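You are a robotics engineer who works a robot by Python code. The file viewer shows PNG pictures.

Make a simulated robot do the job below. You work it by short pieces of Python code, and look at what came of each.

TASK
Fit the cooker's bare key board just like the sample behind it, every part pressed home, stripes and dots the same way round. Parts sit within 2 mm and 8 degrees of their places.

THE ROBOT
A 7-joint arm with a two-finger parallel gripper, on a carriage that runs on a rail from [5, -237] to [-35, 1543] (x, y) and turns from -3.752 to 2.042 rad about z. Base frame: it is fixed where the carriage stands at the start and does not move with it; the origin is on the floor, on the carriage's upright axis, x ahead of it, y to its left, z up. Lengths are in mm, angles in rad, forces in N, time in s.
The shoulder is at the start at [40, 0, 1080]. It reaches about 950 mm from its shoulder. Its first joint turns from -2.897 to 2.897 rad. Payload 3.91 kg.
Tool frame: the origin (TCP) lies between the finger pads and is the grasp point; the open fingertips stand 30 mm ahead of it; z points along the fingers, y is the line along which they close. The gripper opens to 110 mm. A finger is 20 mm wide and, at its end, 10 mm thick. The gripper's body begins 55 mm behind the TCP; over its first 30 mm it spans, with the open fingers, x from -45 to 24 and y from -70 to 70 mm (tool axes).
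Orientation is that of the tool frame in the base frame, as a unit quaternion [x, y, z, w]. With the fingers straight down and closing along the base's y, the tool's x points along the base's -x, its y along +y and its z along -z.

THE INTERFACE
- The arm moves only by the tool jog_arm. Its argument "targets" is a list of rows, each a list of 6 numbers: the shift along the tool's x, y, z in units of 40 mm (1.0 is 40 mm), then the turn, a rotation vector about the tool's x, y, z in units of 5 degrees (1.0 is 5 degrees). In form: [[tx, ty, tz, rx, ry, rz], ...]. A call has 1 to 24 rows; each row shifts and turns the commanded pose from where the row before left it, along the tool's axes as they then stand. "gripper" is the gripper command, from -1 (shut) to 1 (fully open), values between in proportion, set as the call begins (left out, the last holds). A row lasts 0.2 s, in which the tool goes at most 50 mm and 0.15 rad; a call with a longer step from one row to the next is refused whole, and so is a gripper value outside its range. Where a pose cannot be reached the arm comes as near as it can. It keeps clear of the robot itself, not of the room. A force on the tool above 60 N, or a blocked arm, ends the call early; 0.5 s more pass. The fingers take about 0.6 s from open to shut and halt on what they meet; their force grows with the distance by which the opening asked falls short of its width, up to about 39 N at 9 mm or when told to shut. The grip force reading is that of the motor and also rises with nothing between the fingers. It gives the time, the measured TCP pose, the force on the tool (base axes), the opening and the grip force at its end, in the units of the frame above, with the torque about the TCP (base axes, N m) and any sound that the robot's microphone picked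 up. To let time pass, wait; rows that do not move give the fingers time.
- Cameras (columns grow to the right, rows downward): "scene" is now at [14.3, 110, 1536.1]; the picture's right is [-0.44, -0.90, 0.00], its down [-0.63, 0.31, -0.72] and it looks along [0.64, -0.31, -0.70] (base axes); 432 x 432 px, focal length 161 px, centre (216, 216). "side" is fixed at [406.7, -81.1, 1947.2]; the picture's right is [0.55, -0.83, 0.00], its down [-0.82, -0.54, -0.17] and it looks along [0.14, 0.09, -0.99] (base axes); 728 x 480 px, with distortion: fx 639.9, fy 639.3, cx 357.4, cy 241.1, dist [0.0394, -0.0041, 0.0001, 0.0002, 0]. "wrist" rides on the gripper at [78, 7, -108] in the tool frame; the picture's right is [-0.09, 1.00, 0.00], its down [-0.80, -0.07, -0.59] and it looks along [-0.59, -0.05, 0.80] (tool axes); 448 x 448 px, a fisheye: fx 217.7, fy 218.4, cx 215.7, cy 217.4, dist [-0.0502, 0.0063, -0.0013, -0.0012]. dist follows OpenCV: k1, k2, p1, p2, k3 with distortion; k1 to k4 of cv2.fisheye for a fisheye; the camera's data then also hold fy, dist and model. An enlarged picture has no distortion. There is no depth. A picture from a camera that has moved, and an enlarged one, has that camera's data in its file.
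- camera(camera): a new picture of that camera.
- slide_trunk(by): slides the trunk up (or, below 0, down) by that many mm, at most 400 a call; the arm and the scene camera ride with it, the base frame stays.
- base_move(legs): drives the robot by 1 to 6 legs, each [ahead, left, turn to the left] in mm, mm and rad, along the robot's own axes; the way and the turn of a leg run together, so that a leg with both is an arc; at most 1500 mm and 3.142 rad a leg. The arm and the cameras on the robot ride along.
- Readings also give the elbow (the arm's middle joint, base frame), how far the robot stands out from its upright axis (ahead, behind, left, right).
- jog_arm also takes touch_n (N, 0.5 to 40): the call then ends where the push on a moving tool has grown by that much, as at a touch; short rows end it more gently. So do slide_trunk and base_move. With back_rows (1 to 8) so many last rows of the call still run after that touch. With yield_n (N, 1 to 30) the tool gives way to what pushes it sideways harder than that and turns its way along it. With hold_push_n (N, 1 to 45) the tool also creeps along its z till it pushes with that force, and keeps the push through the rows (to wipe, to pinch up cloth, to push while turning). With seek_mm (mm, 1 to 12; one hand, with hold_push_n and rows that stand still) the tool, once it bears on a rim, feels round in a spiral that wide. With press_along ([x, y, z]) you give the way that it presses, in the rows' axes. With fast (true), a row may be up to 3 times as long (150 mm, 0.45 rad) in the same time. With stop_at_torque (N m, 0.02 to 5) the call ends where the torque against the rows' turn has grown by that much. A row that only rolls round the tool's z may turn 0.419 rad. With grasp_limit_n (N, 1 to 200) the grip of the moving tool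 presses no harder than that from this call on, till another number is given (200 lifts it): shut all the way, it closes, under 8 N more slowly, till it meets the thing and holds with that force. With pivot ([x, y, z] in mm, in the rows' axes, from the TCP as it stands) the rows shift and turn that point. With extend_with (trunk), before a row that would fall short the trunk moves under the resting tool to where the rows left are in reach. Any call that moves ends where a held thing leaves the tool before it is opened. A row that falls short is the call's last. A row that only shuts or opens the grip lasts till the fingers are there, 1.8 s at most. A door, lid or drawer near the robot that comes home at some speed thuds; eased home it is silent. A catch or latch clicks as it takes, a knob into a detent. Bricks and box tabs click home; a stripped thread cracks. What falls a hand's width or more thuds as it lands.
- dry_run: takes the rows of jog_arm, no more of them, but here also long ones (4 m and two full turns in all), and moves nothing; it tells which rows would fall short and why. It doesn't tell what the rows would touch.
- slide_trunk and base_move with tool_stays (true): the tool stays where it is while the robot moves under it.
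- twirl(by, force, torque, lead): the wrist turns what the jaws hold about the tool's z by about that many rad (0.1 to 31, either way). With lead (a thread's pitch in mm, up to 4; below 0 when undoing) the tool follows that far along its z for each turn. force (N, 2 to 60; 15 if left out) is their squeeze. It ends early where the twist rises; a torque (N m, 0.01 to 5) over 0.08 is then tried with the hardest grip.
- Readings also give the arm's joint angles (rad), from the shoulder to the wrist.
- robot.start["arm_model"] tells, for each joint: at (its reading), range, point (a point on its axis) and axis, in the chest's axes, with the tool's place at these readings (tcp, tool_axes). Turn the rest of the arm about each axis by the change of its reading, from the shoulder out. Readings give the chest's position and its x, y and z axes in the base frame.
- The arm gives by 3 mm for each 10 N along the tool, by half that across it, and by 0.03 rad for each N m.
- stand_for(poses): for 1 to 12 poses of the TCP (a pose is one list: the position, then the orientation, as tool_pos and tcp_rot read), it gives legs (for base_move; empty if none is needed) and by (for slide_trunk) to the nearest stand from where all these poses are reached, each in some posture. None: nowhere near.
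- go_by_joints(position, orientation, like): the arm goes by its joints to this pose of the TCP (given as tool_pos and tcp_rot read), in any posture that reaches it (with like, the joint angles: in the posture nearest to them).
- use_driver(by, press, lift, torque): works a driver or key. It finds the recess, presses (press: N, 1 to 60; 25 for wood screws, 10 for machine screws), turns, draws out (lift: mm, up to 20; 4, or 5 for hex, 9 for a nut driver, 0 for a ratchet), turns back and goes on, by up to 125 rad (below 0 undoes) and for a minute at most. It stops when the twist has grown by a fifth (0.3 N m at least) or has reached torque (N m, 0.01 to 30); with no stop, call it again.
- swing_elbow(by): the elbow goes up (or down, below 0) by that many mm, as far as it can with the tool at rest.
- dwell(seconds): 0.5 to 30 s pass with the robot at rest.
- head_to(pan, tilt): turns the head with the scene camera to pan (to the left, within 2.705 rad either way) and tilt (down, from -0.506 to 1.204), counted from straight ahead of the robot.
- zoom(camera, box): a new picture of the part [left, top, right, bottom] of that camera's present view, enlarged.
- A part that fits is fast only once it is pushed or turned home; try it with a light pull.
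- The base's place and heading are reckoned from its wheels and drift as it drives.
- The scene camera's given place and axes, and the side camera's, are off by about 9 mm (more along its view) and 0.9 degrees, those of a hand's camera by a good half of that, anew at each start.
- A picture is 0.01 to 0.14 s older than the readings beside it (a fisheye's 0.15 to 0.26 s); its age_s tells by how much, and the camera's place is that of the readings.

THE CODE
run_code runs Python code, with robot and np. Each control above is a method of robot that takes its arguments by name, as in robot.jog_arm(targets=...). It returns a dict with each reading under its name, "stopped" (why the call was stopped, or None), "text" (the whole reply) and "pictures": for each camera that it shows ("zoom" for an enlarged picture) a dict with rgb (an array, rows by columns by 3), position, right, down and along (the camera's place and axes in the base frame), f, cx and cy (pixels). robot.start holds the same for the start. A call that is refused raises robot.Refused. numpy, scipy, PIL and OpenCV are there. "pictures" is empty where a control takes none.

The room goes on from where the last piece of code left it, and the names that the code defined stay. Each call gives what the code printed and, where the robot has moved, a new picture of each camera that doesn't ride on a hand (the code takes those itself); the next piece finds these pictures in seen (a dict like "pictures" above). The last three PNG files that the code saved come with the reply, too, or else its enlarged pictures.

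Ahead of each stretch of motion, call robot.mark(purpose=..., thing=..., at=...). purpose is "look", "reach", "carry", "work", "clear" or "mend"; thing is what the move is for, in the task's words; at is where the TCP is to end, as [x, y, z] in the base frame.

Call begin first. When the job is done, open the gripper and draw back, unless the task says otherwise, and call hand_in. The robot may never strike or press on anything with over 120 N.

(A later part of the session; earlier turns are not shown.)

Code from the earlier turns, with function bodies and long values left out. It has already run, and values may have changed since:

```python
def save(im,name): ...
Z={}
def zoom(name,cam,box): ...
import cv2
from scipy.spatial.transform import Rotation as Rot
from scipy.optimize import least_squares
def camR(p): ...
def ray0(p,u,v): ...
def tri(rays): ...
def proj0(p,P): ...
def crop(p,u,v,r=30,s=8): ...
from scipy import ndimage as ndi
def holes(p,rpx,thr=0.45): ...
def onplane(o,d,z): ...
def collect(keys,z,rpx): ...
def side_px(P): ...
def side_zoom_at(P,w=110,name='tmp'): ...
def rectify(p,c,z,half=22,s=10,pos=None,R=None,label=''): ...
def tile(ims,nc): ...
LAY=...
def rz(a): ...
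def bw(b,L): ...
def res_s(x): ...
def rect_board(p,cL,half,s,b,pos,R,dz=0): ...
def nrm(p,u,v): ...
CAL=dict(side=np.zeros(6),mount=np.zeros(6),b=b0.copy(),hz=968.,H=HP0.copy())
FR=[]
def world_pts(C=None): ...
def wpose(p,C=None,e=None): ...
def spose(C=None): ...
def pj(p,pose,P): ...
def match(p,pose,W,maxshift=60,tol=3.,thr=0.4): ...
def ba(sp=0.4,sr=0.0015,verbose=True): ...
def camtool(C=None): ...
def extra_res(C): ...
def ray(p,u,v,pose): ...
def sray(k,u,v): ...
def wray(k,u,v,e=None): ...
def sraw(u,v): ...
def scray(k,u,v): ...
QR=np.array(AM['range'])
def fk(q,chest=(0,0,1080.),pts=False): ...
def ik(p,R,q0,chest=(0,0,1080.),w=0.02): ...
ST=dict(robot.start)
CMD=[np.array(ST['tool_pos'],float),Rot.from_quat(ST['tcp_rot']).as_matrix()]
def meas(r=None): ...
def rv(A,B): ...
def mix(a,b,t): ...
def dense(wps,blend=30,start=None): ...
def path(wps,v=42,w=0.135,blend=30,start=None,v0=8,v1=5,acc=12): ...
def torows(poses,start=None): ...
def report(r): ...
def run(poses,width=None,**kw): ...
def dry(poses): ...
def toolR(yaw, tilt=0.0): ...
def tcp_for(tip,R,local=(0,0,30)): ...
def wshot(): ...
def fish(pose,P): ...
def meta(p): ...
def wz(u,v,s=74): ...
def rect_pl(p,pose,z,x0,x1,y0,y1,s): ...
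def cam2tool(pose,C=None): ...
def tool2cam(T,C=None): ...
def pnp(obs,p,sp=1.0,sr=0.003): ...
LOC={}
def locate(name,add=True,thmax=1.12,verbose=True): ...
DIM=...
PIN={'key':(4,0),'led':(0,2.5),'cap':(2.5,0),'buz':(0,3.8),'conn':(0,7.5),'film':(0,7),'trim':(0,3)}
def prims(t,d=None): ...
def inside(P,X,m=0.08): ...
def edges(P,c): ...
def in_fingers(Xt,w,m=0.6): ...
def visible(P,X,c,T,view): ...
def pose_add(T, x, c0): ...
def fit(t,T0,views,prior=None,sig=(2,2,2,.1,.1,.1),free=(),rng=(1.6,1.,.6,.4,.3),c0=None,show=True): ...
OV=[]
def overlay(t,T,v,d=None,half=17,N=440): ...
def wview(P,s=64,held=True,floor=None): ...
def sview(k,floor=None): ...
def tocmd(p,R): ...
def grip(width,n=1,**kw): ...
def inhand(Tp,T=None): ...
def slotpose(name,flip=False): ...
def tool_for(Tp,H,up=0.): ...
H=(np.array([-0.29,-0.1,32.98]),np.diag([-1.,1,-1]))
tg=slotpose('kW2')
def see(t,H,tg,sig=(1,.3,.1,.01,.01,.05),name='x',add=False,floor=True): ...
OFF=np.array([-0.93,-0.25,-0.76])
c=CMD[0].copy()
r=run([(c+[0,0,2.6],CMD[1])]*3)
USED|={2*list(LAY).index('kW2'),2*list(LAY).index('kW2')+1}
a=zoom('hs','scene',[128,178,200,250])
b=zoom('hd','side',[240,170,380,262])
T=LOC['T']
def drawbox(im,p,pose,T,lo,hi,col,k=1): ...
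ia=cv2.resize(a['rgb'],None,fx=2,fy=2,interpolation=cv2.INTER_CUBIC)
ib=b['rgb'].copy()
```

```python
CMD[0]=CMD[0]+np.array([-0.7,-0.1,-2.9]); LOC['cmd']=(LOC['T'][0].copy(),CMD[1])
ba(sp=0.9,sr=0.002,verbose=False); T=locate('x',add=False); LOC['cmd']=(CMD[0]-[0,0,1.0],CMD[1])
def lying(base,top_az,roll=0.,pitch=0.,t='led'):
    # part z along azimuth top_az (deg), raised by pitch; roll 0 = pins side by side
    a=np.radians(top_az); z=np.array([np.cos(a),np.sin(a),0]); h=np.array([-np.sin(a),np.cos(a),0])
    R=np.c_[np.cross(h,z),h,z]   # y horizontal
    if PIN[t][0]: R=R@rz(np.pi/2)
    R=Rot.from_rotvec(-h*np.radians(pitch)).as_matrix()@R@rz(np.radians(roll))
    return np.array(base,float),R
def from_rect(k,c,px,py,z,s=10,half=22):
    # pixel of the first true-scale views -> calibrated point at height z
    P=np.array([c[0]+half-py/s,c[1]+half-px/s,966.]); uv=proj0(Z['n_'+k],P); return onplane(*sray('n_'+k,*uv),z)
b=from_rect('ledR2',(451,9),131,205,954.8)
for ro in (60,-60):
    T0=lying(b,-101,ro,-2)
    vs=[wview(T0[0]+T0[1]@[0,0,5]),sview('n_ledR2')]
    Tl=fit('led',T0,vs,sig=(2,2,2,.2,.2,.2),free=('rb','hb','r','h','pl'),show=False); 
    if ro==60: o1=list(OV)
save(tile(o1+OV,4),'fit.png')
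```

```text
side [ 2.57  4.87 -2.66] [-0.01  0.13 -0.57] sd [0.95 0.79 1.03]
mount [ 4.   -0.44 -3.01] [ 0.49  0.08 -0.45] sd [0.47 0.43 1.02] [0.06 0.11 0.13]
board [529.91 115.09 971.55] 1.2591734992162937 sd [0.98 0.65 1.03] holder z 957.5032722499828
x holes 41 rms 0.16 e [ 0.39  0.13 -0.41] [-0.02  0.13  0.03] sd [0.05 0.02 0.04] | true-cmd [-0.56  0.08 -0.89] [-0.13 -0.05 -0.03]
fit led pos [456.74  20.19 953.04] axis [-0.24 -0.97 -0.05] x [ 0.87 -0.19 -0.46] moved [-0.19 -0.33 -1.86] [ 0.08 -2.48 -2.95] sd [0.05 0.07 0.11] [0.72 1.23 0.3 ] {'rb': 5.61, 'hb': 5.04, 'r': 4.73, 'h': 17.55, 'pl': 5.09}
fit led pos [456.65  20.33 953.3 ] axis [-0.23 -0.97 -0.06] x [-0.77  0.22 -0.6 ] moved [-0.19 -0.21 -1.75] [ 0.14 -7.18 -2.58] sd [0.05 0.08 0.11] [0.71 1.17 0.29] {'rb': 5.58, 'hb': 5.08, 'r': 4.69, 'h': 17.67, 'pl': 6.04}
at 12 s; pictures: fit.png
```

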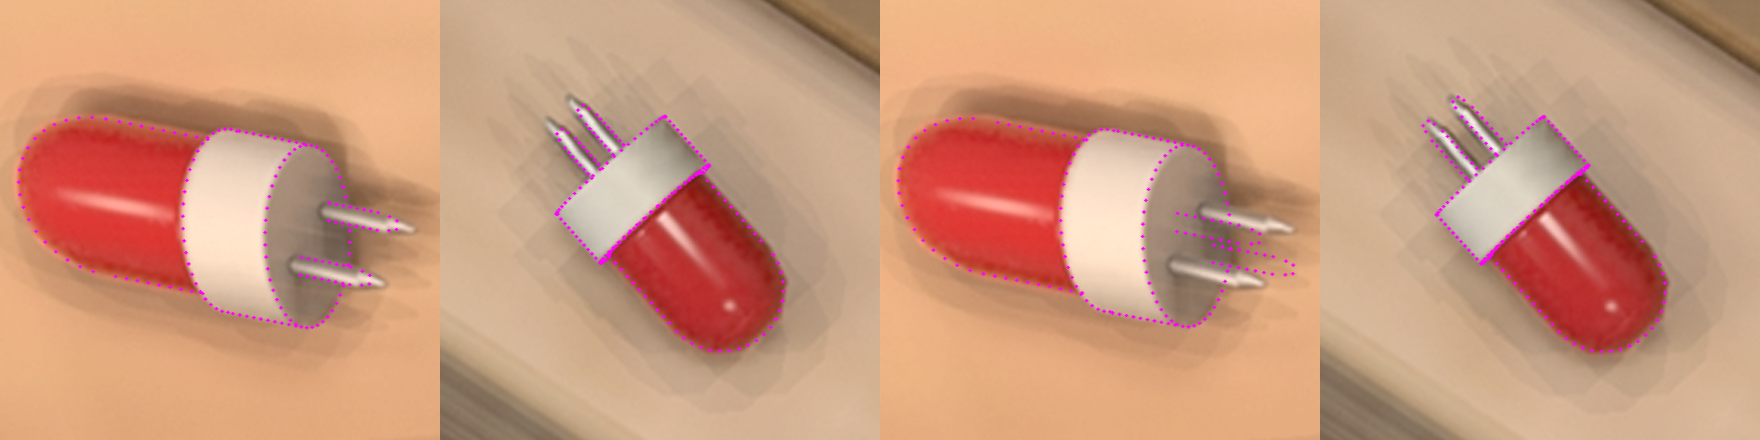

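```python
DZ=947.5; PL=6.5; DIM['led'].update(rb=5.58,hb=5.05,r=4.78,h=17.55)
PT={}; TY={}
def fitside(k,t,c,px,py,az,roll,zc,pitch=0,free=(),T0=None,sig=(2,2,.05,.02,.02,.15)):
    TY[k]=t
    if T0 is None: T0=lying(from_rect(k,c,px,py,zc),az,roll,pitch,t)
    ax=T0[1][:,2].copy(); h=np.cross([0,0,1],ax)
    if np.linalg.norm(h)>.5:
        pr=lambda T:[(T[1][2,2]-ax[2])/0.01]+([] if t in('led','cap','buz') else [T[1][2,1]/0.01])
        sig=(2,2,.05,.2,.2,.2)
    else: pr=None
    PT[k]=fit(t,T0,[sview('n_'+k)],prior=pr,sig=sig,free=free,show=False); return OV[0]
ims=[fitside('ledG1','led',(659,-174),277,176,130,0,DZ+5.55,-3),
fitside('ledG2','led',(596,-381),226,147,178,-8,DZ+5.55,-3),
fitside('ledR1','led',(716,-240),188,262,-30,0,DZ+5.55,-3),
fitside('ledY1','led',(461,-137),231,293,1,0,DZ+5.55,-3),
fitside('cap1','cap',(666,-95),226,330,0,0,DZ+6,free=('r','h')),
fitside('cap2','cap',(451,-258),238,123,176,90,DZ+6,free=('r','h')),
fitside('buz','buz',(778,-156),270,204,104,0,DZ+8.3,free=('r','h')),
fitside('conn','conn',(708,-109),191,276,-34,0,DZ+4.5,free=('a','b','h')),
fitside('film','film',(510,-388),238,287,13,0,DZ+4,free=('a','b','h')),
fitside('keyW2','key',(485,-43),281,192,103,0,DZ+11,-28)]
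PT['ledR2']=fit('led',lying([456.74,20.19,953.04],-104,62,-3),vs,show=False);TY['ledR2']='led'
save(tile([cv2.resize(i,(350,350),interpolation=cv2.INTER_AREA) for i in ims],5),'fit.png')
```

```text
fit led pos [ 672.52 -176.72  953.05] axis [-0.66  0.75 -0.05] x [-0.07 -0.13 -0.99] moved [0.56 0.08 0.  ] [-4.93  5.78  0.72] sd [0.05 0.05 0.05] [2.26 2.63 0.41] {}
fit led pos [ 612.59 -381.89  953.05] axis [-1.    0.05 -0.05] x [ 0.07  0.36 -0.93] moved [-0.51  0.13 -0.  ] [13.31 -0.61 -0.35] sd [0.05 0.05 0.05] [1.89 0.52 0.4 ] {}
fit led pos [ 721.4  -234.27  953.07] axis [ 0.85 -0.52 -0.05] x [ 0.01  0.12 -0.99] moved [-0.13 -0.22 -0.  ] [ 5.11 -2.9  -1.82] sd [0.06 0.06 0.05] [3.24 1.89 0.45] {}
fit led pos [ 459.18 -136.91  953.03] axis [ 1.    0.02 -0.05] x [-0.05  0.43 -0.9 ] moved [-0.14 -0.07 -0.  ] [25.21  0.35 -1.23] sd [0.07 0.06 0.05] [2.28 0.52 0.4 ] {}
fit cap pos [662.51 -91.72 953.47] axis [ 1. -0.  0.] x [ 0.    0.99 -0.13] moved [ 0.17  0.2  -0.  ] [-7.24 -0.14 -0.07] sd [0.11 0.11 0.05] [7.79 0.54 0.5 ] {'r': 7.16, 'h': 20.11}
fit cap pos [ 467.49 -259.68  953.5 ] axis [-1.    0.08 -0.  ] x [0.   0.01 1.  ] moved [-0.07  0.21 -0.  ] [-0.45  0.02 -0.72] sd [0.07 0.06 0.05] [1.37 0.5  0.33] {'r': 5.98, 'h': 21.04}
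fit buz pos [ 788.   -156.24  955.82] axis [-0.29  0.96 -0.  ] x [-0.14 -0.05 -0.99] moved [-0.42  0.37 -0.  ] [-2.48  8.31  2.74] sd [0.06 0.08 0.05] [0.65 2.   0.39] {'r': 7.8, 'h': 10.02}
fit conn pos [ 710.73 -102.09  951.99] axis [ 0.82 -0.57  0.  ] x [ 0. -0. -1.] moved [-0.14 -0.02 -0.  ] [-0.05 -0.02 -0.73] sd [0.09 0.08 0.05] [0.53 0.56 0.48] {'a': 4.63, 'b': 10.89, 'h': 12.07}
fit film pos [ 512.07 -391.61  951.48] axis [0.97 0.25 0.  ] x [ 0.  0. -1.] moved [-0.1   0.14 -0.  ] [ 0.05 -0.18  1.55] sd [0.05 0.07 0.05] [0.5  0.48 0.31] {'a': 3.81, 'b': 9.51, 'h': 14.77}
fit key pos [492.7  -46.17 958.53] axis [-0.61  0.63 -0.47] x [-0.33  0.34  0.88] moved [-2.62 -1.03 -0.  ] [-37.18  67.76 -16.1 ] sd [0.12 0.12 0.05] [0.71 0.63 0.81] {}
fit led pos [456.75  20.21 953.07] axis [-0.24 -0.97 -0.05] x [ 0.87 -0.19 -0.45] moved [0.02 0.02 0.04] [-0.29 -0.91  0.01] sd [0.04 0.05 0.1 ] [0.6  1.23 0.29] {}
at 12 s; pictures: fit.png
```

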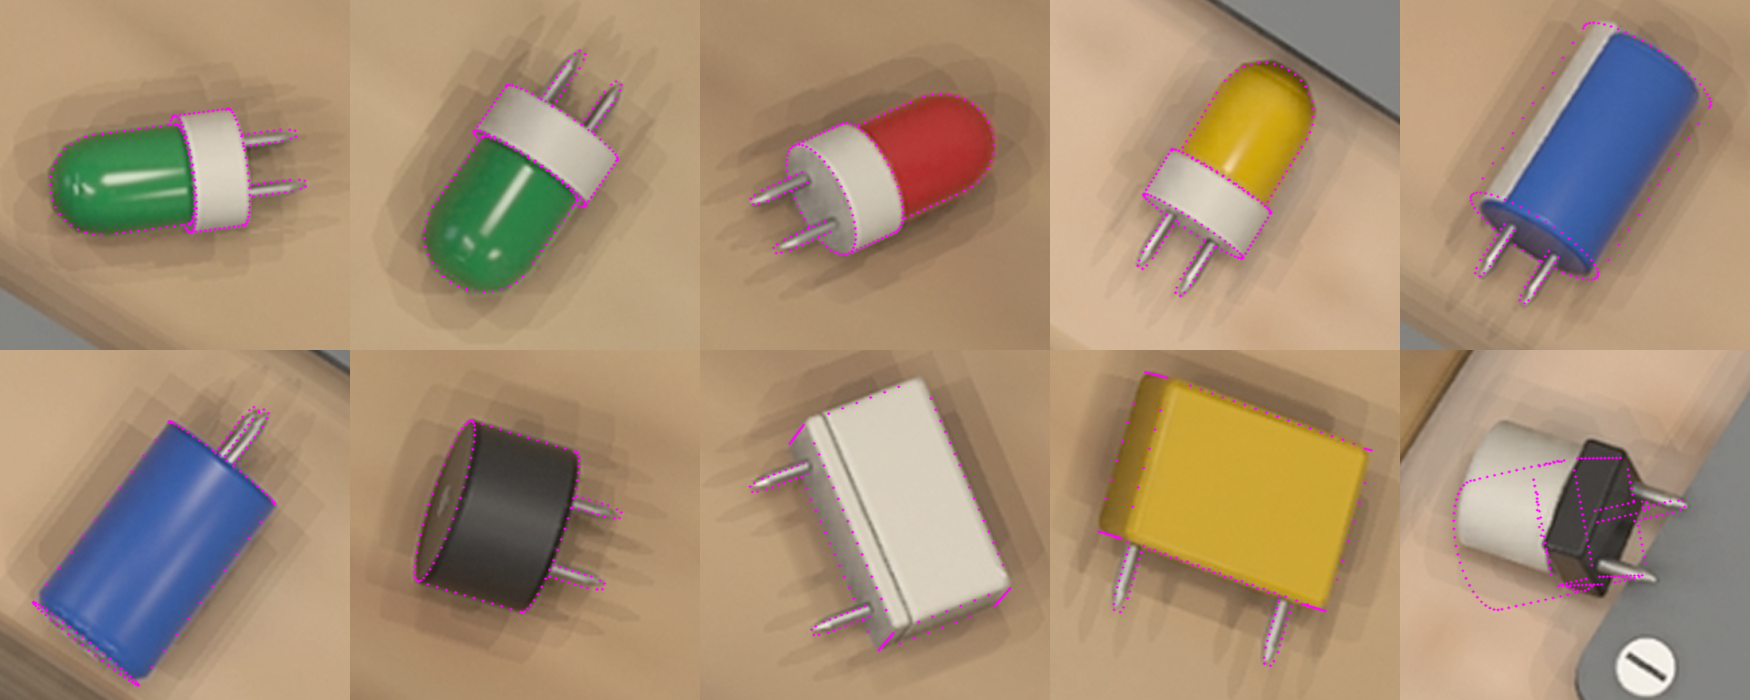

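```python
DIM['cap'].update(r=6.,h=21.);DIM['buz'].update(r=7.9,h=10.);DIM['conn'].update(a=4.6,b=10.9,h=12.);DIM['film'].update(a=3.9,b=9.4,h=14.8)
def toB(P): return (np.atleast_2d(P)-CAL['b'][:3])@rz(CAL['b'][3])
BZ=CAL['b'][2]; hz=CAL['hz']
def sp(k,u,v,z): return onplane(*sray(k,u,v),z)
print('board corners',toB([sp('b1',263,68,BZ),sp('b1',59,357,BZ),sp('b3',385,407,BZ),sp('b3',579,102,BZ)]))
print('base',toB([sp('b1',233,22,hz),sp('b3',659,123,hz),sp('p4',255,124,hz)]))
print('clamp',toB([sp('b3',512,181,BZ+4),sp('b3',558,208,BZ+4),sp('b3',474,340,BZ+4),sp('b3',430,311,BZ+4)]))
print('sample',toB([sp('s1',220,51,BZ),sp('s1',25,329,BZ),sp('s3',427,384,BZ),sp('s3',616,93,BZ)]))
HS=np.array([sp('p6',330,344,hz),sp('p3',501,469,hz),sp('p1',302,349,hz),sp('p4',367,167,hz)]);print('holder screws',HS,toB(HS))
print('desk',toB([onplane(*sraw(*uv),DZ) for uv in((136,185),(711,216),(571,466))]))
```

```text
board corners [[  44.88  119.6     0.  ]
 [ -48.44  120.06    0.  ]
 [ -48.79 -120.21    0.  ]
 [  44.76 -119.39    0.  ]]
base [[  53.56  138.04  -14.04]
 [  53.84 -139.02  -14.04]
 [ -57.32 -140.62  -14.04]]
clamp [[  17.36 -116.27    4.  ]
 [  17.83 -129.97    4.  ]
 [ -22.46 -130.25    4.  ]
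 [ -22.27 -116.79    4.  ]]
sample [[ 209.83  119.35    0.  ]
 [ 116.36  119.54    0.  ]
 [ 116.22 -119.34    0.  ]
 [ 210.32 -119.4     0.  ]]
holder screws [[ 488.81 -335.18  957.5 ]
 [ 647.16 -331.43  957.5 ]
 [ 640.77  -53.39  957.5 ]
 [ 482.63  -56.8   957.5 ]] [[ -50.98 -449.26  -14.04]
 [ 107.41 -448.99  -14.04]
 [ 107.14 -170.88  -14.04]
 [ -51.04 -170.81  -14.04]]
desk [[ -94.39  245.88  -24.05]
 [ 355.73 -547.05  -24.05]
 [ -92.99 -548.76  -24.05]]
at 12 s; pictures: none, as the robot has not moved
```

```python
GX0,GY0,GS=-200,-650,2
def HM_static():
    M=np.full((int(700*GS),int(1000*GS)),-1000.,np.float32)
    def box(x0,x1,y0,y1,z):
        s=np.s_[int((x0-GX0)*GS):int(np.ceil((x1-GX0)*GS)),int((y0-GY0)*GS):int(np.ceil((y1-GY0)*GS))]; M[s]=np.maximum(M[s],z)
    box(-94,356,-549,246,-24); box(-57.3,113.5,-455.3,-164.6,-14); box(-135,-94,-549,246,-75)
    for dx in(0,165):
        box(dx-57.5,dx+54,-140.5,140.5,-14); box(dx-48.8,dx+45,-120,120,0); box(dx-22.5,dx+18,116,130.3,4.5); box(dx-22.5,dx+18,-130.3,-116,4.5)
    box(165-40,165+40,-112,112,22); box(165+46,165+66,-90,90,72); box(380,499,-649,349,900)
    return M
HM0=HM_static()
def surf(t,step=.4):
    P=prims(t); g=np.mgrid[-11:11:step,-26:26:step,-7:22:step].reshape(3,-1).T; g=g[inside(P,g,0)]
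    return g
SURF={}
def partpts(t):
    if t not in SURF:
        g=surf(t); SURF[t]=g[~inside(prims(t),g,.6)]
    return SURF[t]
def HM(skip=()):
    M=HM0.copy()
    for k,T in PT.items():
        if k in skip: continue
        L=toB(partpts(TY[k])@T[1].T+T[0]); np.maximum.at(M,(((L[:,0]-GX0)*GS).astype(int),((L[:,1]-GY0)*GS).astype(int)),L[:,2])
    return M
def boxpts(lo,hi,s):
    ax=[np.linspace(a,b,max(2,int((b-a)/s)+1)) for a,b in zip(lo,hi)]; G=np.array(np.meshgrid(*ax)).reshape(3,-1).T
    return G[((G==np.array(lo,float))|(G==np.array(hi,float))).any(1)]
def cylpts(r,z0,z1,s=6): return np.array([[r*np.cos(a),r*np.sin(a),z] for z in np.arange(z0,z1+.1,s) for a in np.linspace(0,6.28,int(6.28*r/s))])
BODY={'body':boxpts((-25,-58,-100),(25,58,-55),4),'motor':boxpts((-48,-30,-105),(-24,30,-58),4),'cam':boxpts((62,-14,-145),(108,28,-98),5),
'wrist':np.vstack([cylpts(43,-160,-100),cylpts(58,-262,-160)])}
def handpts(w):
    f=np.vstack([boxpts((-10,w/2,-5),(10,w/2+10,30),1.),boxpts((-10.5,w/2,-55),(10.5,w/2+17,-5),2.)])
    return dict(fing=np.vstack([f,f*[1,-1,1]]),**BODY)
def clear(T,w,M,held=None):
    out={}; D=handpts(w)
    if held: D['part']=partpts(held[0])[::7]@held[1][1].T+held[1][0]
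    for k,X in D.items():
        L=toB(X@T[1].T+T[0]); i=np.clip(((L[:,0]-GX0)*GS).astype(int),0,M.shape[0]-1); j=np.clip(((L[:,1]-GY0)*GS).astype(int),0,M.shape[1]-1)
        out[k]=round(float((L[:,2]-M[i,j]).min()),1)
    return out
def pathclear(P,w,M,held=None,lat=0):
    if lat: M=ndi.maximum_filter(M,size=2*int(lat*GS)+1)
    Q=[tuple(CMD)]+list(P); C=[clear(mix(a,b,t),w,M,held) for a,b in zip(Q[:-1],Q[1:]) for t in(.34,.67,1)]
    return {k:(min(c[k] for c in C),round(float(np.argmin([c[k] for c in C]))/3,1)) for k in C[0]}
def slant(Tp,th,a1,cfg='A',c=1.2,floor=None):
    a=Tp[1][:,2]*[1,1,0]; a/=np.linalg.norm(a); u=np.array([0,0,1.]); t=np.radians(th); s=1 if cfg=='A' else -1
    z=-(np.sin(t)*a+np.cos(t)*u); x=s*(-np.cos(t)*a+np.sin(t)*u); R=np.c_[x,np.cross(z,x),z]
    corner=Tp[0]+a*a1; corner[2]=(DZ if floor is None else floor)+c
    return corner-R@np.array([-10.*s,0,30]),R
rng_=np.random.default_rng(0)
def reach(T,chest=(0,0,1080.),n=4):
    best=None
    for i in range(n):
        az=-np.arctan2(T[0][1]-chest[1],T[0][0]-40)
        q0=np.array([az,.5,0,1.7,0,.9,0])+(rng_.normal(size=7)*[.3,.1,.5,.2,.8,.3,1.5] if i else 0)
        q,ep,er=ik(T[0],T[1],q0,chest); mg=min((q-QR[:,0]).min(),(QR[:,1]-q).min()); sc=ep+100*er-min(mg,.3)+.02*abs(q[2])
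        if best is None or sc<best[0]: best=(sc,q,ep,er,mg)
    return best[1:]
def up(k,t,uv,zt,yaw,key):
    P=onplane(*sray(key,*uv),zt); TY[k]=t; PT[k]=(P-[0,0,DIM[t]['h']],rz(np.radians(yaw)))
up('keyG','key',(402,121.5),hz+14,1.2,'p5');up('keyR','key',(524,198),hz+14,1.2,'p5');up('keyY','key',(648,276),hz+14,1.2,'p5');up('keyB','key',(83,309),hz+15,35,'p5')
up('ledY2','led',(581,407),hz+14,0,'h4');PT['ledY2'][0][2]=hz+1
PT['keyW1']=slotpose('kW2');TY['keyW1']='key'
PT['keyW2']=lying(from_rect('keyW2',(485,-43),281,192,DZ+11),103,0,-28,'key')
PT['ic']=(from_rect('ic',(608,-4),230,218,DZ+12)-[0,0,6],rz(np.radians(-6.5)));TY['ic']='ic'
PT['disp']=(from_rect('disp',(674,-342),228,219,DZ+15,7.3,30)-[0,0,9],rz(np.radians(37)));TY['disp']='disp'
PT['trim']=(from_rect('trim',(682,-239),231,213,DZ+9),rz(np.radians(33))@np.diag([1,-1,-1.]));TY['trim']='trim'
for k in ('ledG1','ledG2','ledR2','cap2','buz','film','ledY1','cap1'):
    M=HM([k])
    for cfg,th in(('A',45),('A',58),('B',45)):
        G=slant(PT[k],th,12,cfg); q,ep,er,mg=reach(G); print(k,cfg,th,'err %.1f %.3f mg %.2f'%(ep,er,mg),q,list(clear(G,22 if k!='film' else 28,M).values()))
```

```text
ledG1 A 45 err 0.0 0.000 mg 0.78 [ 0.02  0.63 -0.1   1.78 -1.34  0.47 -1.21] [-8.8, 40.7, 26.5, 132.6, 59.7]
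ledG1 A 58 err 0.0 0.000 mg 0.68 [-0.04  0.66 -0.1   1.88 -1.84  0.65 -0.67] [-8.8, 23.5, 5.6, 120.0, 32.1]
ledG1 B 45 err 0.0 0.000 mg 0.78 [-0.18  0.66 -0.36  1.78 -1.14  0.35  1.83] [-8.8, 40.7, 77.4, 12.4, 59.7]
ledG2 A 45 err 0.0 0.000 mg 0.88 [0.81 0.68 0.09 1.68 1.27 0.44 1.33] [1.2, 40.7, 28.8, 142.6, 61.5]
ledG2 A 58 err 0.0 0.000 mg 0.77 [0.81 0.7  0.02 1.79 1.87 0.63 0.74] [1.2, 13.8, 11.4, 125.0, 42.1]
ledG2 B 45 err 0.0 0.000 mg 0.88 [ 1.3   0.85  0.81  1.68 -0.13  0.19 -0.71] [1.2, 40.7, 87.4, 26.0, 61.5]
ledR2 A 45 err 0.0 0.000 mg 0.37 [ 0.31  0.41 -0.07  2.19  1.04  1.    0.64] [-6.0, 40.7, 36.5, 142.6, 72.5]
ledR2 A 58 err 0.0 0.000 mg 0.38 [ 0.44  0.52 -0.02  2.18  1.14  1.16  0.47] [-4.6, 23.5, 15.6, 130.0, 47.9]
ledR2 B 45 err 0.0 0.000 mg 0.37 [ 0.9   0.49  0.62  2.19  0.76  0.78 -2.28] [-6.0, 40.7, 87.4, 73.4, 72.5]
cap2 A 45 err 0.0 0.000 mg 0.22 [ 0.62  0.34 -0.15  2.34  1.93  0.54  0.67] [1.2, 116.4, 1012.5, 171.5, 1045.7]
cap2 A 58 err 0.0 0.000 mg 0.14 [ 0.85  0.41  0.02  2.43 -0.92 -0.8  -2.86] [1.2, 119.8, 991.6, 207.1, 1018.1]
cap2 B 45 err 0.0 0.000 mg 0.22 [ 0.62  0.34 -0.15  2.34 -1.21 -0.54  0.67] [1.2, 116.4, 138.4, 998.4, 1045.7]
buz A 45 err 0.0 0.000 mg 0.86 [ 0.05  1.08  0.13  0.89 -0.99  1.14 -1.43] [1.2, 45.0, 36.5, 142.6, 19.7]
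buz A 58 err 0.0 0.000 mg 0.78 [ 0.05  1.11  0.24  0.97 -1.35  1.23 -1.2 ] [1.2, 33.5, 15.6, 130.0, -33.2]
buz B 45 err 0.0 0.000 mg 0.86 [-0.01  1.08 -0.    0.89 -0.87  1.1   1.68] [1.2, 45.0, 87.4, -58.9, 19.2]
film A 45 err 0.0 0.000 mg 0.16 [ 0.36  1.25 -0.5   0.62 -0.13  1.85 -0.92] [1.2, 40.7, 26.5, 142.6, 64.6]
film A 58 err 10.2 0.026 mg 0.00 [ 0.31  1.42 -0.83  0.45 -0.    2.01 -1.03] [1.2, 17.7, 5.6, 123.8, 37.9]
film B 45 err 0.0 0.000 mg 0.16 [ 0.34  1.26 -0.57  0.62 -0.07  1.84  2.2 ] [1.2, 40.7, 87.4, 7.8, 64.6]
ledY1 A 45 err 0.0 0.000 mg 0.34 [ 0.22  0.8  -0.    1.44 -0.17  1.67 -0.19] [-1.8, 40.7, 26.5, 132.6, 59.7]
ledY1 A 58 err 0.0 0.000 mg 0.12 [ 0.03  0.97 -0.31  1.28 -0.05  1.89 -0.36] [-4.6, 23.5, 5.6, 120.0, 32.1]
ledY1 B 45 err 0.0 0.000 mg 0.34 [-0.17  0.9  -0.63  1.44  0.16  1.67  2.63] [-1.8, 40.7, 77.4, 12.4, 59.7]
cap1 A 45 err 47.7 0.133 mg 0.00 [ 0.08  1.24 -0.13  0.54 -0.    2.01 -0.17] [1.2, 50.7, 36.5, 133.9, -750.3]
cap1 A 58 err 81.2 0.247 mg 0.00 [ 0.05  1.22 -0.18  0.68 -0.    2.01 -0.2 ] [1.2, 33.5, 15.6, 130.0, -827.8]
cap1 B 45 err 47.7 0.133 mg 0.00 [ 0.08  1.24 -0.13  0.54 -0.    2.01  2.97] [1.2, 50.7, 78.8, 22.4, -750.3]
at 12 s; pictures: none, as the robot has not moved
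```

```python
def showins(k,G,slots,w):
    H=inhand(PT[k],G); M=HM([k])
    for s in slots:
        for fl in(0,1):
            I=tool_for(slotpose(s,fl),H); zz=-I[1][:,2]; q,ep,er,mg=reach(I)
            print('  ',k,s,fl,'hand az %.0f tilt %.0f'%(np.degrees(np.arctan2(zz[1],zz[0])),np.degrees(np.arccos(zz[2]))),'turn %.0f'%np.degrees(np.linalg.norm(rv(G[1],I[1]))),'err %.1f mg %.2f'%(ep,mg),q,list(clear(I,w,M).values()))
G=slant(PT['ledR2'],58,11.5,c=1.); print(clear(G,16,HM(['ledR2'])),clear(G,18,HM(['ledR2']))); showins('ledR2',G,['lR1','lR2'],16)
G=slant(PT['ledG2'],58,11.5,c=1.); showins('ledG2',G,['lG1','lG2'],16)
for cfg,th in(('A',60),('B',60),('B',72)):
    G=slant(PT['cap2'],th,15,cfg,c=1.); print(cfg,th,reach(G),clear(G,18,HM(['cap2']))); showins('cap2',G,['capA','capB'],16)
G=slant(PT['film'],50,14,c=1.); print(reach(G)); showins('film',G,['film'],24)
```

```text
{'fing': 1.0, 'body': 23.3, 'motor': 15.4, 'cam': 129.8, 'wrist': 45.2} {'fing': 1.0, 'body': 23.3, 'motor': 15.4, 'cam': 129.8, 'wrist': 45.2}
   ledR2 lR1 0 hand az 118 tilt 35 turn 100 err 0.0 mg 0.77 [-0.49  0.6   0.25  1.69 -0.81  1.17  2.23] [-4.2, 83.1, 87.4, 73.1, 111.9]
   ledR2 lR1 1 hand az -62 tilt 35 turn 151 err 0.0 mg 0.79 [-0.17  0.63  0.    1.61  0.62  1.2  -2.22] [0.3, 61.4, 91.9, 57.9, 88.9]
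   ledR2 lR2 0 hand az 118 tilt 35 turn 100 err 0.0 mg 0.57 [-0.39  0.41 -0.03  2.   -0.84  0.84  2.06] [0.3, 52.7, 91.9, 52.0, 88.2]
   ledR2 lR2 1 hand az -62 tilt 35 turn 151 err 0.0 mg 0.67 [ 0.31  0.65  0.23  1.6   0.37  1.29 -2.34] [0.3, 68.8, 87.4, 63.1, 101.9]
   ledG2 lG1 0 hand az -157 tilt 35 turn 162 err 0.0 mg 0.34 [-0.29  0.27  0.08  2.23 -0.01  0.03 -0.03] [0.2, 61.2, 91.8, 135.6, 115.7]
   ledG2 lG1 1 hand az 23 tilt 35 turn 96 err 0.0 mg 0.18 [-0.75  1.03 -0.79  1.11  0.47  1.83  2.77] [0.2, 73.2, 91.8, 26.8, 91.3]
   ledG2 lG2 0 hand az -157 tilt 35 turn 162 err 0.0 mg 0.27 [ 0.58  0.29  0.69  2.29  0.49  0.05 -0.84] [0.2, 63.6, 91.8, 135.6, 115.7]
   ledG2 lG2 1 hand az 23 tilt 35 turn 96 err 0.0 mg 0.33 [-0.59  0.92 -0.71  1.29  0.29  1.68  2.63] [0.2, 63.6, 91.8, 26.8, 91.3]
A 60 (array([ 0.69,  0.43, -0.16,  2.45,  2.22,  0.91,  0.3 ]), np.float64(0.00034472979717622705), np.float64(1.8821010925054556e-06), np.float64(0.11901250033674504)) {'fing': 1.0, 'body': 1006.5, 'motor': 988.0, 'cam': 1103.3, 'wrist': 1013.4}
   cap2 capA 0 hand az 1 tilt 30 turn 90 err 0.0 mg 0.31 [-0.05  0.93  0.46  1.08 -0.16  1.68 -2.7 ] [5.0, 95.1, 106.2, 31.0, 79.1]
   cap2 capA 1 hand az -179 tilt 30 turn 176 err 0.0 mg 0.52 [-0.46  0.35 -0.04  2.05 -0.65  0.32  0.99] [5.0, 71.1, 98.2, 113.8, 116.5]
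   cap2 capB 0 hand az 1 tilt 30 turn 90 err 0.0 mg 0.32 [ 0.08  0.95  0.63  1.12 -0.29  1.69 -2.66] [5.0, 95.1, 106.2, 31.0, 79.1]
   cap2 capB 1 hand az -179 tilt 30 turn 176 err 0.0 mg 0.48 [-0.42  0.33 -0.06  2.08 -0.59  0.28  0.89] [5.0, 59.8, 98.2, 113.8, 116.5]
B 60 (array([ 0.82,  0.42, -0.03,  2.45, -0.91, -0.87,  0.26]), np.float64(0.00030330299138789813), np.float64(1.3793572585383545e-06), np.float64(0.11904186246762505)) {'fing': 1.0, 'body': 1006.5, 'motor': 139.3, 'cam': 956.1, 'wrist': 1013.4}
   cap2 capA 0 hand az 1 tilt 30 turn 90 err 0.0 mg 0.33 [-0.28  0.89  0.    1.08  0.13  1.68  0.25] [5.0, 95.1, 51.3, 151.8, 79.1]
   cap2 capA 1 hand az -179 tilt 30 turn 176 err 0.0 mg 0.52 [-0.42  0.35  0.01  2.05 -0.69  0.33 -2.12] [5.0, 71.1, 68.2, 151.8, 116.5]
   cap2 capB 0 hand az 1 tilt 30 turn 90 err 0.0 mg 0.34 [-0.24  0.87 -0.    1.12  0.11  1.67  0.21] [5.0, 95.1, 51.3, 151.8, 79.1]
   cap2 capB 1 hand az -179 tilt 30 turn 176 err 0.0 mg 0.48 [-0.21  0.33  0.18  2.08 -0.8   0.33 -2.07] [5.0, 59.8, 68.2, 151.8, 116.5]
B 72 (array([ 1.08,  0.56,  0.2 ,  2.48, -0.84, -1.11,  0.01]), np.float64(0.00036886664865672043), np.float64(1.5804546657707059e-06), np.float64(0.08457713096723074)) {'fing': 1.0, 'body': 989.0, 'motor': 1036.5, 'cam': 923.3, 'wrist': 985.7}
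   cap2 capA 0 hand az 1 tilt 18 turn 90 err 0.0 mg 0.60 [-0.32  0.74 -0.03  1.29  0.1   1.41  0.25] [8.8, 97.9, 94.7, 152.8, 127.9]
   cap2 capA 1 hand az -179 tilt 18 turn 176 err 0.0 mg 0.67 [ 0.01  0.44  0.5   1.89 -0.57  0.64 -2.31] [8.8, 81.8, 80.7, 152.8, 124.3]
   cap2 capB 0 hand az 1 tilt 18 turn 90 err 0.0 mg 0.61 [-0.27  0.72 -0.02  1.33  0.09  1.4   0.21] [8.8, 97.9, 94.7, 152.8, 127.9]
   cap2 capB 1 hand az -179 tilt 18 turn 176 err 0.0 mg 0.64 [ 0.16  0.44  0.61  1.93 -0.62  0.63 -2.32] [8.8, 71.6, 80.7, 152.8, 124.3]
(array([ 0.44,  1.33, -0.21,  0.42, -0.43,  2.01, -0.87]), np.float64(0.00236241830008162), np.float64(4.7842573012829786e-06), np.float64(0.0010542407178428803))
   film film 0 hand az -179 tilt 40 turn 91 err 0.0 mg 0.29 [-0.24  0.27 -0.05  2.27  0.81 -0.13 -0.67] [1.2, 54.1, 90.6, 118.3, 103.9]
   film film 1 hand az 1 tilt 40 turn 171 err 0.0 mg 0.11 [ 0.17  1.04  0.63  1.01 -0.33  1.9  -2.78] [1.2, 56.9, 114.6, -19.2, 57.9]
at 12 s; pictures: none, as the robot has not moved
```

```python
def reach0(T,chest):
    az=-np.arctan2(T[0][1]-chest[1],T[0][0]-40); best=None
    for j5,j7 in((0,0),(1.3,1.3),(-1.3,-1.3),(1.3,-1.3),(-1.3,1.3)):
        q0=np.array([az,.6,0,1.6,j5,.9,j7])
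        def r(q):
            a,B=fk(q,chest); return np.r_[(a-T[0]),Rot.from_matrix(B@T[1].T).as_rotvec()*300,q[2]*1.]
        lo=QR[:,0].copy(); lo[5]=0
        s=least_squares(r,q0,bounds=(lo,QR[:,1]),max_nfev=60)
        if best is None or s.cost<best.cost-1e-6: best=s
        if s.cost<1e-4: break
    return best.x,np.sqrt(2*best.cost)
def vgrasp(k,yaw,c=1.5,a1=7):
    R=toolR(yaw); P=PT[k][0]+PT[k][1][:,2]*[1,1,0]*a1; return tcp_for([P[0],P[1],DZ+c],R),R
stage=lambda az,xy=(520,-115): lying([xy[0],xy[1],hz+5.5],az)
poses={'ins conn':(tcp_for(slotpose('conn')[0]+[0,0,8],toolR(1,32)),toolR(1,32)),'ins trim':(tcp_for(slotpose('trim')[0]+[0,0,8],toolR(1,32)),toolR(1,32)),
'ins G2':(tcp_for(slotpose('lG1')[0]+[0,0,8],toolR(23,35)),toolR(23,35)),'ins capA -Y':(tcp_for(slotpose('capA')[0]+[0,0,8],toolR(91,32)),toolR(91,32)),
'ins R2':(tcp_for(slotpose('lR2')[0]+[0,0,8],toolR(-62,35)),toolR(-62,35)),
'keyG':(tcp_for(slotpose('kG')[0],toolR(1)),toolR(1)),'ledR1':vgrasp('ledR1',-31),'disp':vgrasp('disp',-53,a1=0),'conn':vgrasp('conn',-35),
'buz45':slant(PT['buz'],45,12),'film55':slant(PT['film'],55,13),'ledG2':slant(PT['ledG2'],58,12),'stage0':slant(stage(0),58,12,floor=hz),'stage-45':slant(stage(-45),58,12,floor=hz),'stage60':slant(stage(60,(540,-280)),58,12,floor=hz)}
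for k,T in poses.items():
    print('%-12s'%k,end='')
    for ch in((0,0,1080.),(0,0,980.),(5,-220,1080.),(5,-220,1020.)):
        q,e=reach0(T,np.array(ch)); print(' | j4 %.2f j5 %5.2f j6 %.2f j7 %5.2f %s'%(*q[3:],'X' if e>1.5 else ' '),end='')
    print()
```

```text
ins conn     | j4 2.02 j5 -0.82 j6 0.34 j7  1.21   | j4 1.91 j5 -0.49 j6 0.55 j7  0.84   | j4 1.51 j5 -0.67 j6 0.67 j7  1.30   | j4 1.45 j5 -0.59 j6 0.78 j7  1.18  
ins trim     | j4 2.18 j5 -0.05 j6 0.12 j7  0.06   | j4 2.06 j5 -0.02 j6 0.40 j7  0.02   | j4 1.99 j5 -0.82 j6 0.37 j7  1.23   | j4 1.93 j5 -0.60 j6 0.48 j7  0.99  
ins G2       | j4 2.21 j5  0.53 j6 0.05 j7 -0.57   | j4 2.10 j5  0.08 j6 0.33 j7 -0.11   | j4 1.82 j5 -0.75 j6 0.32 j7  1.05   | j4 1.77 j5 -0.54 j6 0.43 j7  0.81  
ins capA -Y  | j4 1.75 j5  0.72 j6 0.93 j7 -1.94   | j4 1.64 j5  0.63 j6 1.12 j7 -1.77   | j4 1.49 j5  0.70 j6 0.82 j7 -1.54   | j4 1.43 j5  0.63 j6 0.92 j7 -1.44  
ins R2       | j4 1.99 j5 -0.85 j6 0.85 j7  2.06   | j4 1.89 j5 -0.72 j6 1.03 j7  1.83   | j4 1.57 j5 -0.65 j6 1.17 j7  2.15   | j4 1.52 j5 -0.62 j6 1.28 j7  2.07  
keyG         | j4 1.80 j5 -0.00 j6 0.88 j7  0.41   | j4 1.68 j5 -0.00 j6 1.13 j7  0.41   | j4 1.29 j5 -0.00 j6 1.10 j7  0.74   | j4 1.22 j5 -0.00 j6 1.24 j7  0.74  
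ledR1        | j4 0.52 j5 -0.00 j6 1.45 j7  0.21   | j4 0.20 j5 -0.02 j6 1.72 j7  0.21 X | j4 0.97 j5 -0.00 j6 1.23 j7  0.51   | j4 0.88 j5 -0.00 j6 1.36 j7  0.51  
disp         | j4 0.54 j5 -0.00 j6 1.44 j7  0.44   | j4 0.20 j5 -0.02 j6 1.73 j7  0.44 X | j4 1.19 j5 -0.00 j6 1.12 j7  0.74   | j4 1.11 j5 -0.00 j6 1.25 j7  0.74  
conn         | j4 0.95 j5 -0.00 j6 1.23 j7  0.46   | j4 0.77 j5  0.00 j6 1.47 j7  0.46   | j4 0.98 j5 -0.00 j6 1.22 j7  0.78   | j4 0.89 j5 -0.00 j6 1.35 j7  0.78  
buz45        | j4 0.89 j5 -0.87 j6 1.10 j7 -1.46   | j4 0.78 j5 -0.80 j6 1.23 j7 -1.62   | j4 0.57 j5 -0.80 j6 1.42 j7 -1.38   | j4 0.47 j5 -0.79 j6 1.51 j7 -1.48  
film55       | j4 0.43 j5 -0.01 j6 2.01 j7 -1.01 X | j4 0.55 j5 -0.00 j6 2.01 j7 -1.14 X | j4 1.09 j5 -0.38 j6 1.92 j7 -0.39   | j4 1.07 j5 -0.38 j6 2.01 j7 -0.44  
ledG2        | j4 1.79 j5  1.88 j6 0.64 j7  0.75   | j4 1.75 j5  1.59 j6 0.61 j7  1.10   | j4 2.24 j5  2.64 j6 0.64 j7  0.23   | j4 2.22 j5  2.51 j6 0.50 j7  0.39  
stage0       | j4 1.04 j5 -0.00 j6 2.01 j7 -0.31 X | j4 1.15 j5 -0.00 j6 2.01 j7 -0.40 X | j4 1.06 j5  0.00 j6 2.01 j7  0.29 X | j4 1.14 j5 -0.00 j6 2.01 j7  0.34 X
stage-45     | j4 1.05 j5  0.36 j6 2.00 j7  0.37   | j4 1.09 j5  0.00 j6 2.01 j7  0.83 X | j4 1.36 j5  0.60 j6 1.73 j7  0.54   | j4 1.34 j5  0.61 j6 1.82 j7  0.61  
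stage60      | j4 1.42 j5 -0.93 j6 1.45 j7 -0.80   | j4 1.37 j5 -0.92 j6 1.56 j7 -0.95   | j4 1.42 j5 -0.69 j6 1.65 j7 -0.61   | j4 1.40 j5 -0.70 j6 1.73 j7 -0.68
at 12 s; pictures: none, as the robot has not moved
```

```python
def yaw_of(R): return np.degrees(np.arctan2(R[1,0],R[0,0]))
def go(P,width=None,skip=(),held=None,minc=0.,check=True,**kw):
    c=pathclear(P,max(width or 0,ST['gripper_width']) if held is None else ST['gripper_width'],HM(skip),held); print('rows',len(P),'clear',c)
    if check:
        assert min(v[0] for k,v in c.items() if k not in('fing','part'))>5 and c['fing'][0]>minc,'clearance'
        k=int(np.ceil(len(P)/24)); r=robot.dry_run(targets=torows(P[::-1][::k][::-1]))
        assert 'every row is in reach' in r['text'],r['text']
    return run(P,width=width,**kw)
Ri=toolR(-6.5+0.3); pre=(tcp_for(PT['ic'][0]*[1,1,0]+[0,0,DZ+26],Ri),Ri)
P=[tuple(CMD)]+path([(CMD[0]+[0,0,42],CMD[1]),(pre[0]+[0,0,42],Ri),pre],blend=22,v0=5)
robot.mark(purpose='reach',thing='chip KB-2041',at=list(map(float,pre[0]-[0,0,18])))
go(P,width=42,skip=['keyW1'])
T=locate('overIC')
vs=[wview(PT['ic'][0]+[0,0,2],74),sview('n_ic')]
Ti=fit('ic',PT['ic'],vs,sig=(2,2,2,.02,.02,.05),free=('a','b','z0'),rng=(2.5,1.6,1,.6,.4,.3))
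```

```text
rows 9 clear {'fing': (3.5, 0.0), 'body': (88.3, 0.0), 'motor': (68.0, 8.7), 'cam': (125.5, 8.7), 'wrist': (132.0, 8.7)}
t 14.2 pos [ 612.9   -3.6 1001.7] d_cmd [ 0.05 -2.29 -1.8 ] [ 0.11 -0.12  0.24] F [0.1, -0.6, -0.8] w 42.6 0.1 q [ 0.14  0.62  0.2   1.53 -0.14  1.    0.2 ] chest [-0.1, 0.2, 1080.7] 
    joints allow a turn about the tool's z of: [3.491, -3.84]
overIC holes 41 rms 0.14 e [0.64 0.44 2.3 ] [-0.06  0.14  0.01] sd [0.07 0.02 0.02] | true-cmd [-1.39 -1.31  2.19] [0.05 0.   0.18]
fit ic pos [612.95  -1.24 954.58] axis [-0.01 -0.01  1.  ] x [ 0.99 -0.1   0.01] moved [0.08 0.03 1.08] [ 0.8  -0.37  0.59] sd [0.09 0.04 0.25] [0.78 0.97 0.36] {'a': 4.24, 'b': 14.96, 'z0': 1.85}
at 14 s; pictures: scene, side, fit.png
```

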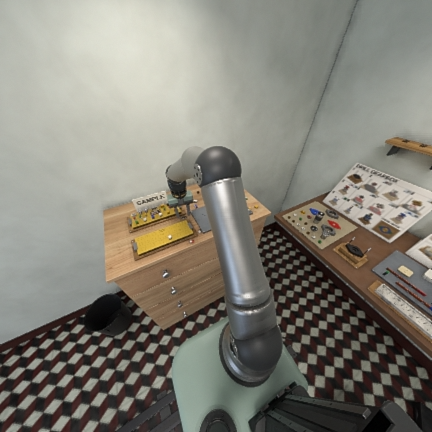

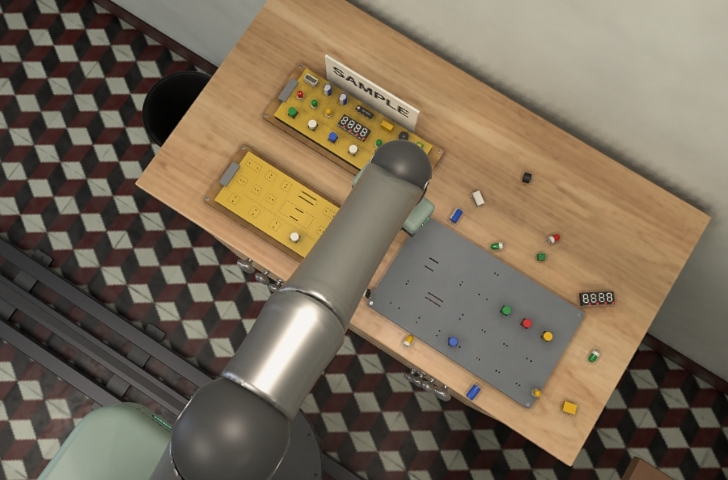

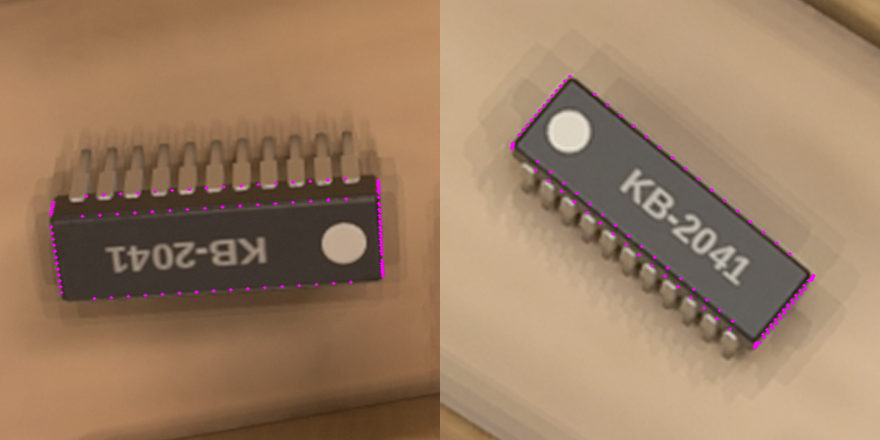

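```python
DIM['ic'].update(a=4.3,b=14.96,z0=2.45,h=6.58)
yw=yaw_of(Ti[1]); PT['ic']=(np.array([Ti[0][0],Ti[0][1],DZ+6.5]),rz(np.radians(yw))); Ri=toolR(yw)
G=(tcp_for(PT['ic'][0]+[0,0,2.0],Ri),Ri)
run(path([tocmd(*G)],v=12)); grip(0)
T=locate('gripIC')
Ti=fit('ic',PT['ic'],[wview(PT['ic'][0]+[0,0,2],74)],sig=(1,1,.05,.01,.01,.05))
H=inhand(Ti); print(H[0],np.degrees(rv(np.diag([-1.,1,-1]),H[1])))
```

```text
t 15.1 pos [613.5  -0.2 983.3] d_cmd [-0.83 -0.27 -0.51] [ 0.15 -0.23  0.13] F [-0.6, -0.1, -0.5] w 42.6 0.1 q [ 0.14  0.64  0.2   1.54 -0.14  0.96  0.21] chest [-0.4, 0.2, 1080.7] 
    joints allow a turn about the tool's z of: [3.491, -3.84]
t 15.9 pos [613.6  -0.2 983.3] d_cmd [-0.73 -0.27 -0.51] [ 0.15 -0.23  0.13] F [0.1, -0.3, 1.0] w 28.8 39.2 q [ 0.14  0.64  0.2   1.54 -0.14  0.96  0.21] chest [-0.3, 0.2, 1080.7] 
    mean force: [-0.31, -0.14, 0.07] | joints allow a turn about the tool's z of: [3.491, -3.84]
gripIC holes 30 rms 0.18 e [-0.13  0.47 -0.92] [0.02 0.09 0.06] sd [0.06 0.02 0.02] | true-cmd [-1.65 -0.38 -0.35] [ 0.06 -0.14  0.09]
fit ic pos [613.25  -1.14 954.  ] axis [0. 0. 1.] x [ 1.   -0.08 -0.  ] moved [ 0.31  0.1  -0.  ] [-0.02  0.1   1.3 ] sd [0.09 0.14 0.05] [0.56 0.55 0.63] {}
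[-0.59 -0.77 29.46] [-0.05  0.23  1.38]
at 16 s; pictures: scene, side, fit.png
```

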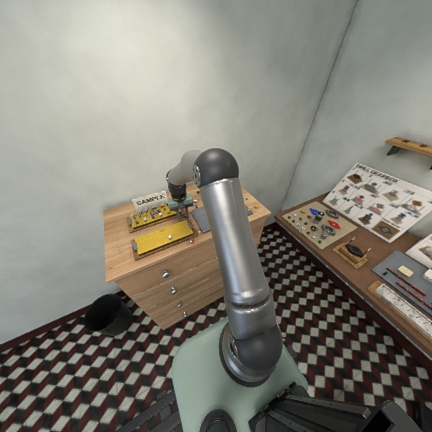

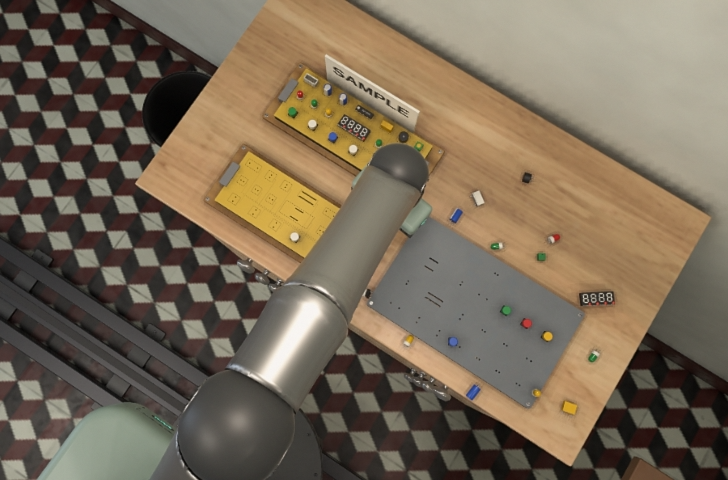

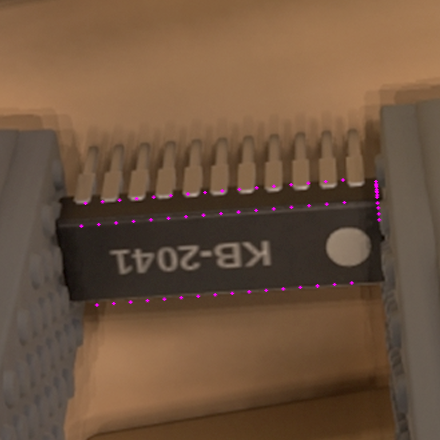

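```python
FR[:]=[F for F in FR if F['name']!='overIC']
ims=[]
def sample_pose(n):
    p,R=slotpose(n); return p+rz(CAL['b'][3])@[165,0,0],R
for n,t,k,fr in(('kW1','key','s1',()),('ic','ic','s1',()),('disp','disp','s2',('a','b','h')),('trim','trim','s2',('a','b','h')),('buz','buz','s2',('r','h')),('film','film','s2',('a','b','h')),('conn','conn','s1',('a','b','h')),('lG1','led','s1',())):
    T0=sample_pose(n); Ts=fit(t,T0,[sview(k,BZ)],sig=(.03,.03,2 if not fr else .01,.002,.002,.01),free=fr,show=False); ims.append(OV[0])
save(tile(ims,4),'fit.png')
```

```text
fit key pos [662.62 175.02 971.45] axis [0. 0. 1.] x [ 1.    0.02 -0.  ] moved [-0.   0.  -0.1] [-0.01  0.    0.06] sd [0.03 0.03 0.15] [0.11 0.11 0.5 ] {}
fit ic pos [726.82 119.4  972.91] axis [ 0. -0.  1.] x [ 1.    0.02 -0.  ] moved [ 0.01 -0.02  1.37] [0.01 0.01 0.1 ] sd [0.03 0.03 0.21] [0.11 0.11 0.37] {}
fit disp pos [695.88 118.74 971.55] axis [-0. -0.  1.] x [1.   0.02 0.  ] moved [ 0.01 -0.    0.  ] [ 0.01 -0.01  0.09] sd [0.03 0.03 0.01] [0.11 0.11 0.21] {'a': 9.91, 'b': 24.96, 'h': 8.49}
fit trim pos [727.11  17.4  971.55] axis [-0. -0.  1.] x [1.   0.02 0.  ] moved [ 0.01 -0.01  0.  ] [ 0.01 -0.    0.07] sd [0.03 0.03 0.01] [0.11 0.11 0.46] {'a': 5.32, 'b': 5.54, 'h': 9.8}
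fit buz pos [726.49  45.39 971.55] axis [-0. -0.  1.] x [1.   0.02 0.  ] moved [ 0.01 -0.01  0.  ] [ 0.01 -0.01 -0.  ] sd [0.03 0.03 0.01] [0.11 0.11 0.57] {'r': 7.95, 'h': 9.63}
fit film pos [725.8   76.39 971.55] axis [-0.  0.  1.] x [1.   0.02 0.  ] moved [-0.  0. -0.] [-0.   -0.    0.04] sd [0.03 0.03 0.01] [0.11 0.11 0.41] {'a': 4.18, 'b': 9.41, 'h': 13.9}
fit conn pos [722.67 219.35 971.55] axis [-0. -0.  1.] x [1.   0.02 0.  ] moved [0.01 0.   0.  ] [ 0.01 -0.01  0.  ] sd [0.03 0.03 0.01] [0.11 0.11 0.38] {'a': 5.06, 'b': 11.03, 'h': 11.87}
fit led pos [693.24 192.7  971.3 ] axis [-0. -0.  1.] x [1.   0.02 0.  ] moved [-0.    0.   -0.25] [ 0.01 -0.    0.  ] sd [0.03 0.03 0.16] [0.11 0.11 0.57] {}
at 16 s; pictures: fit.png
```

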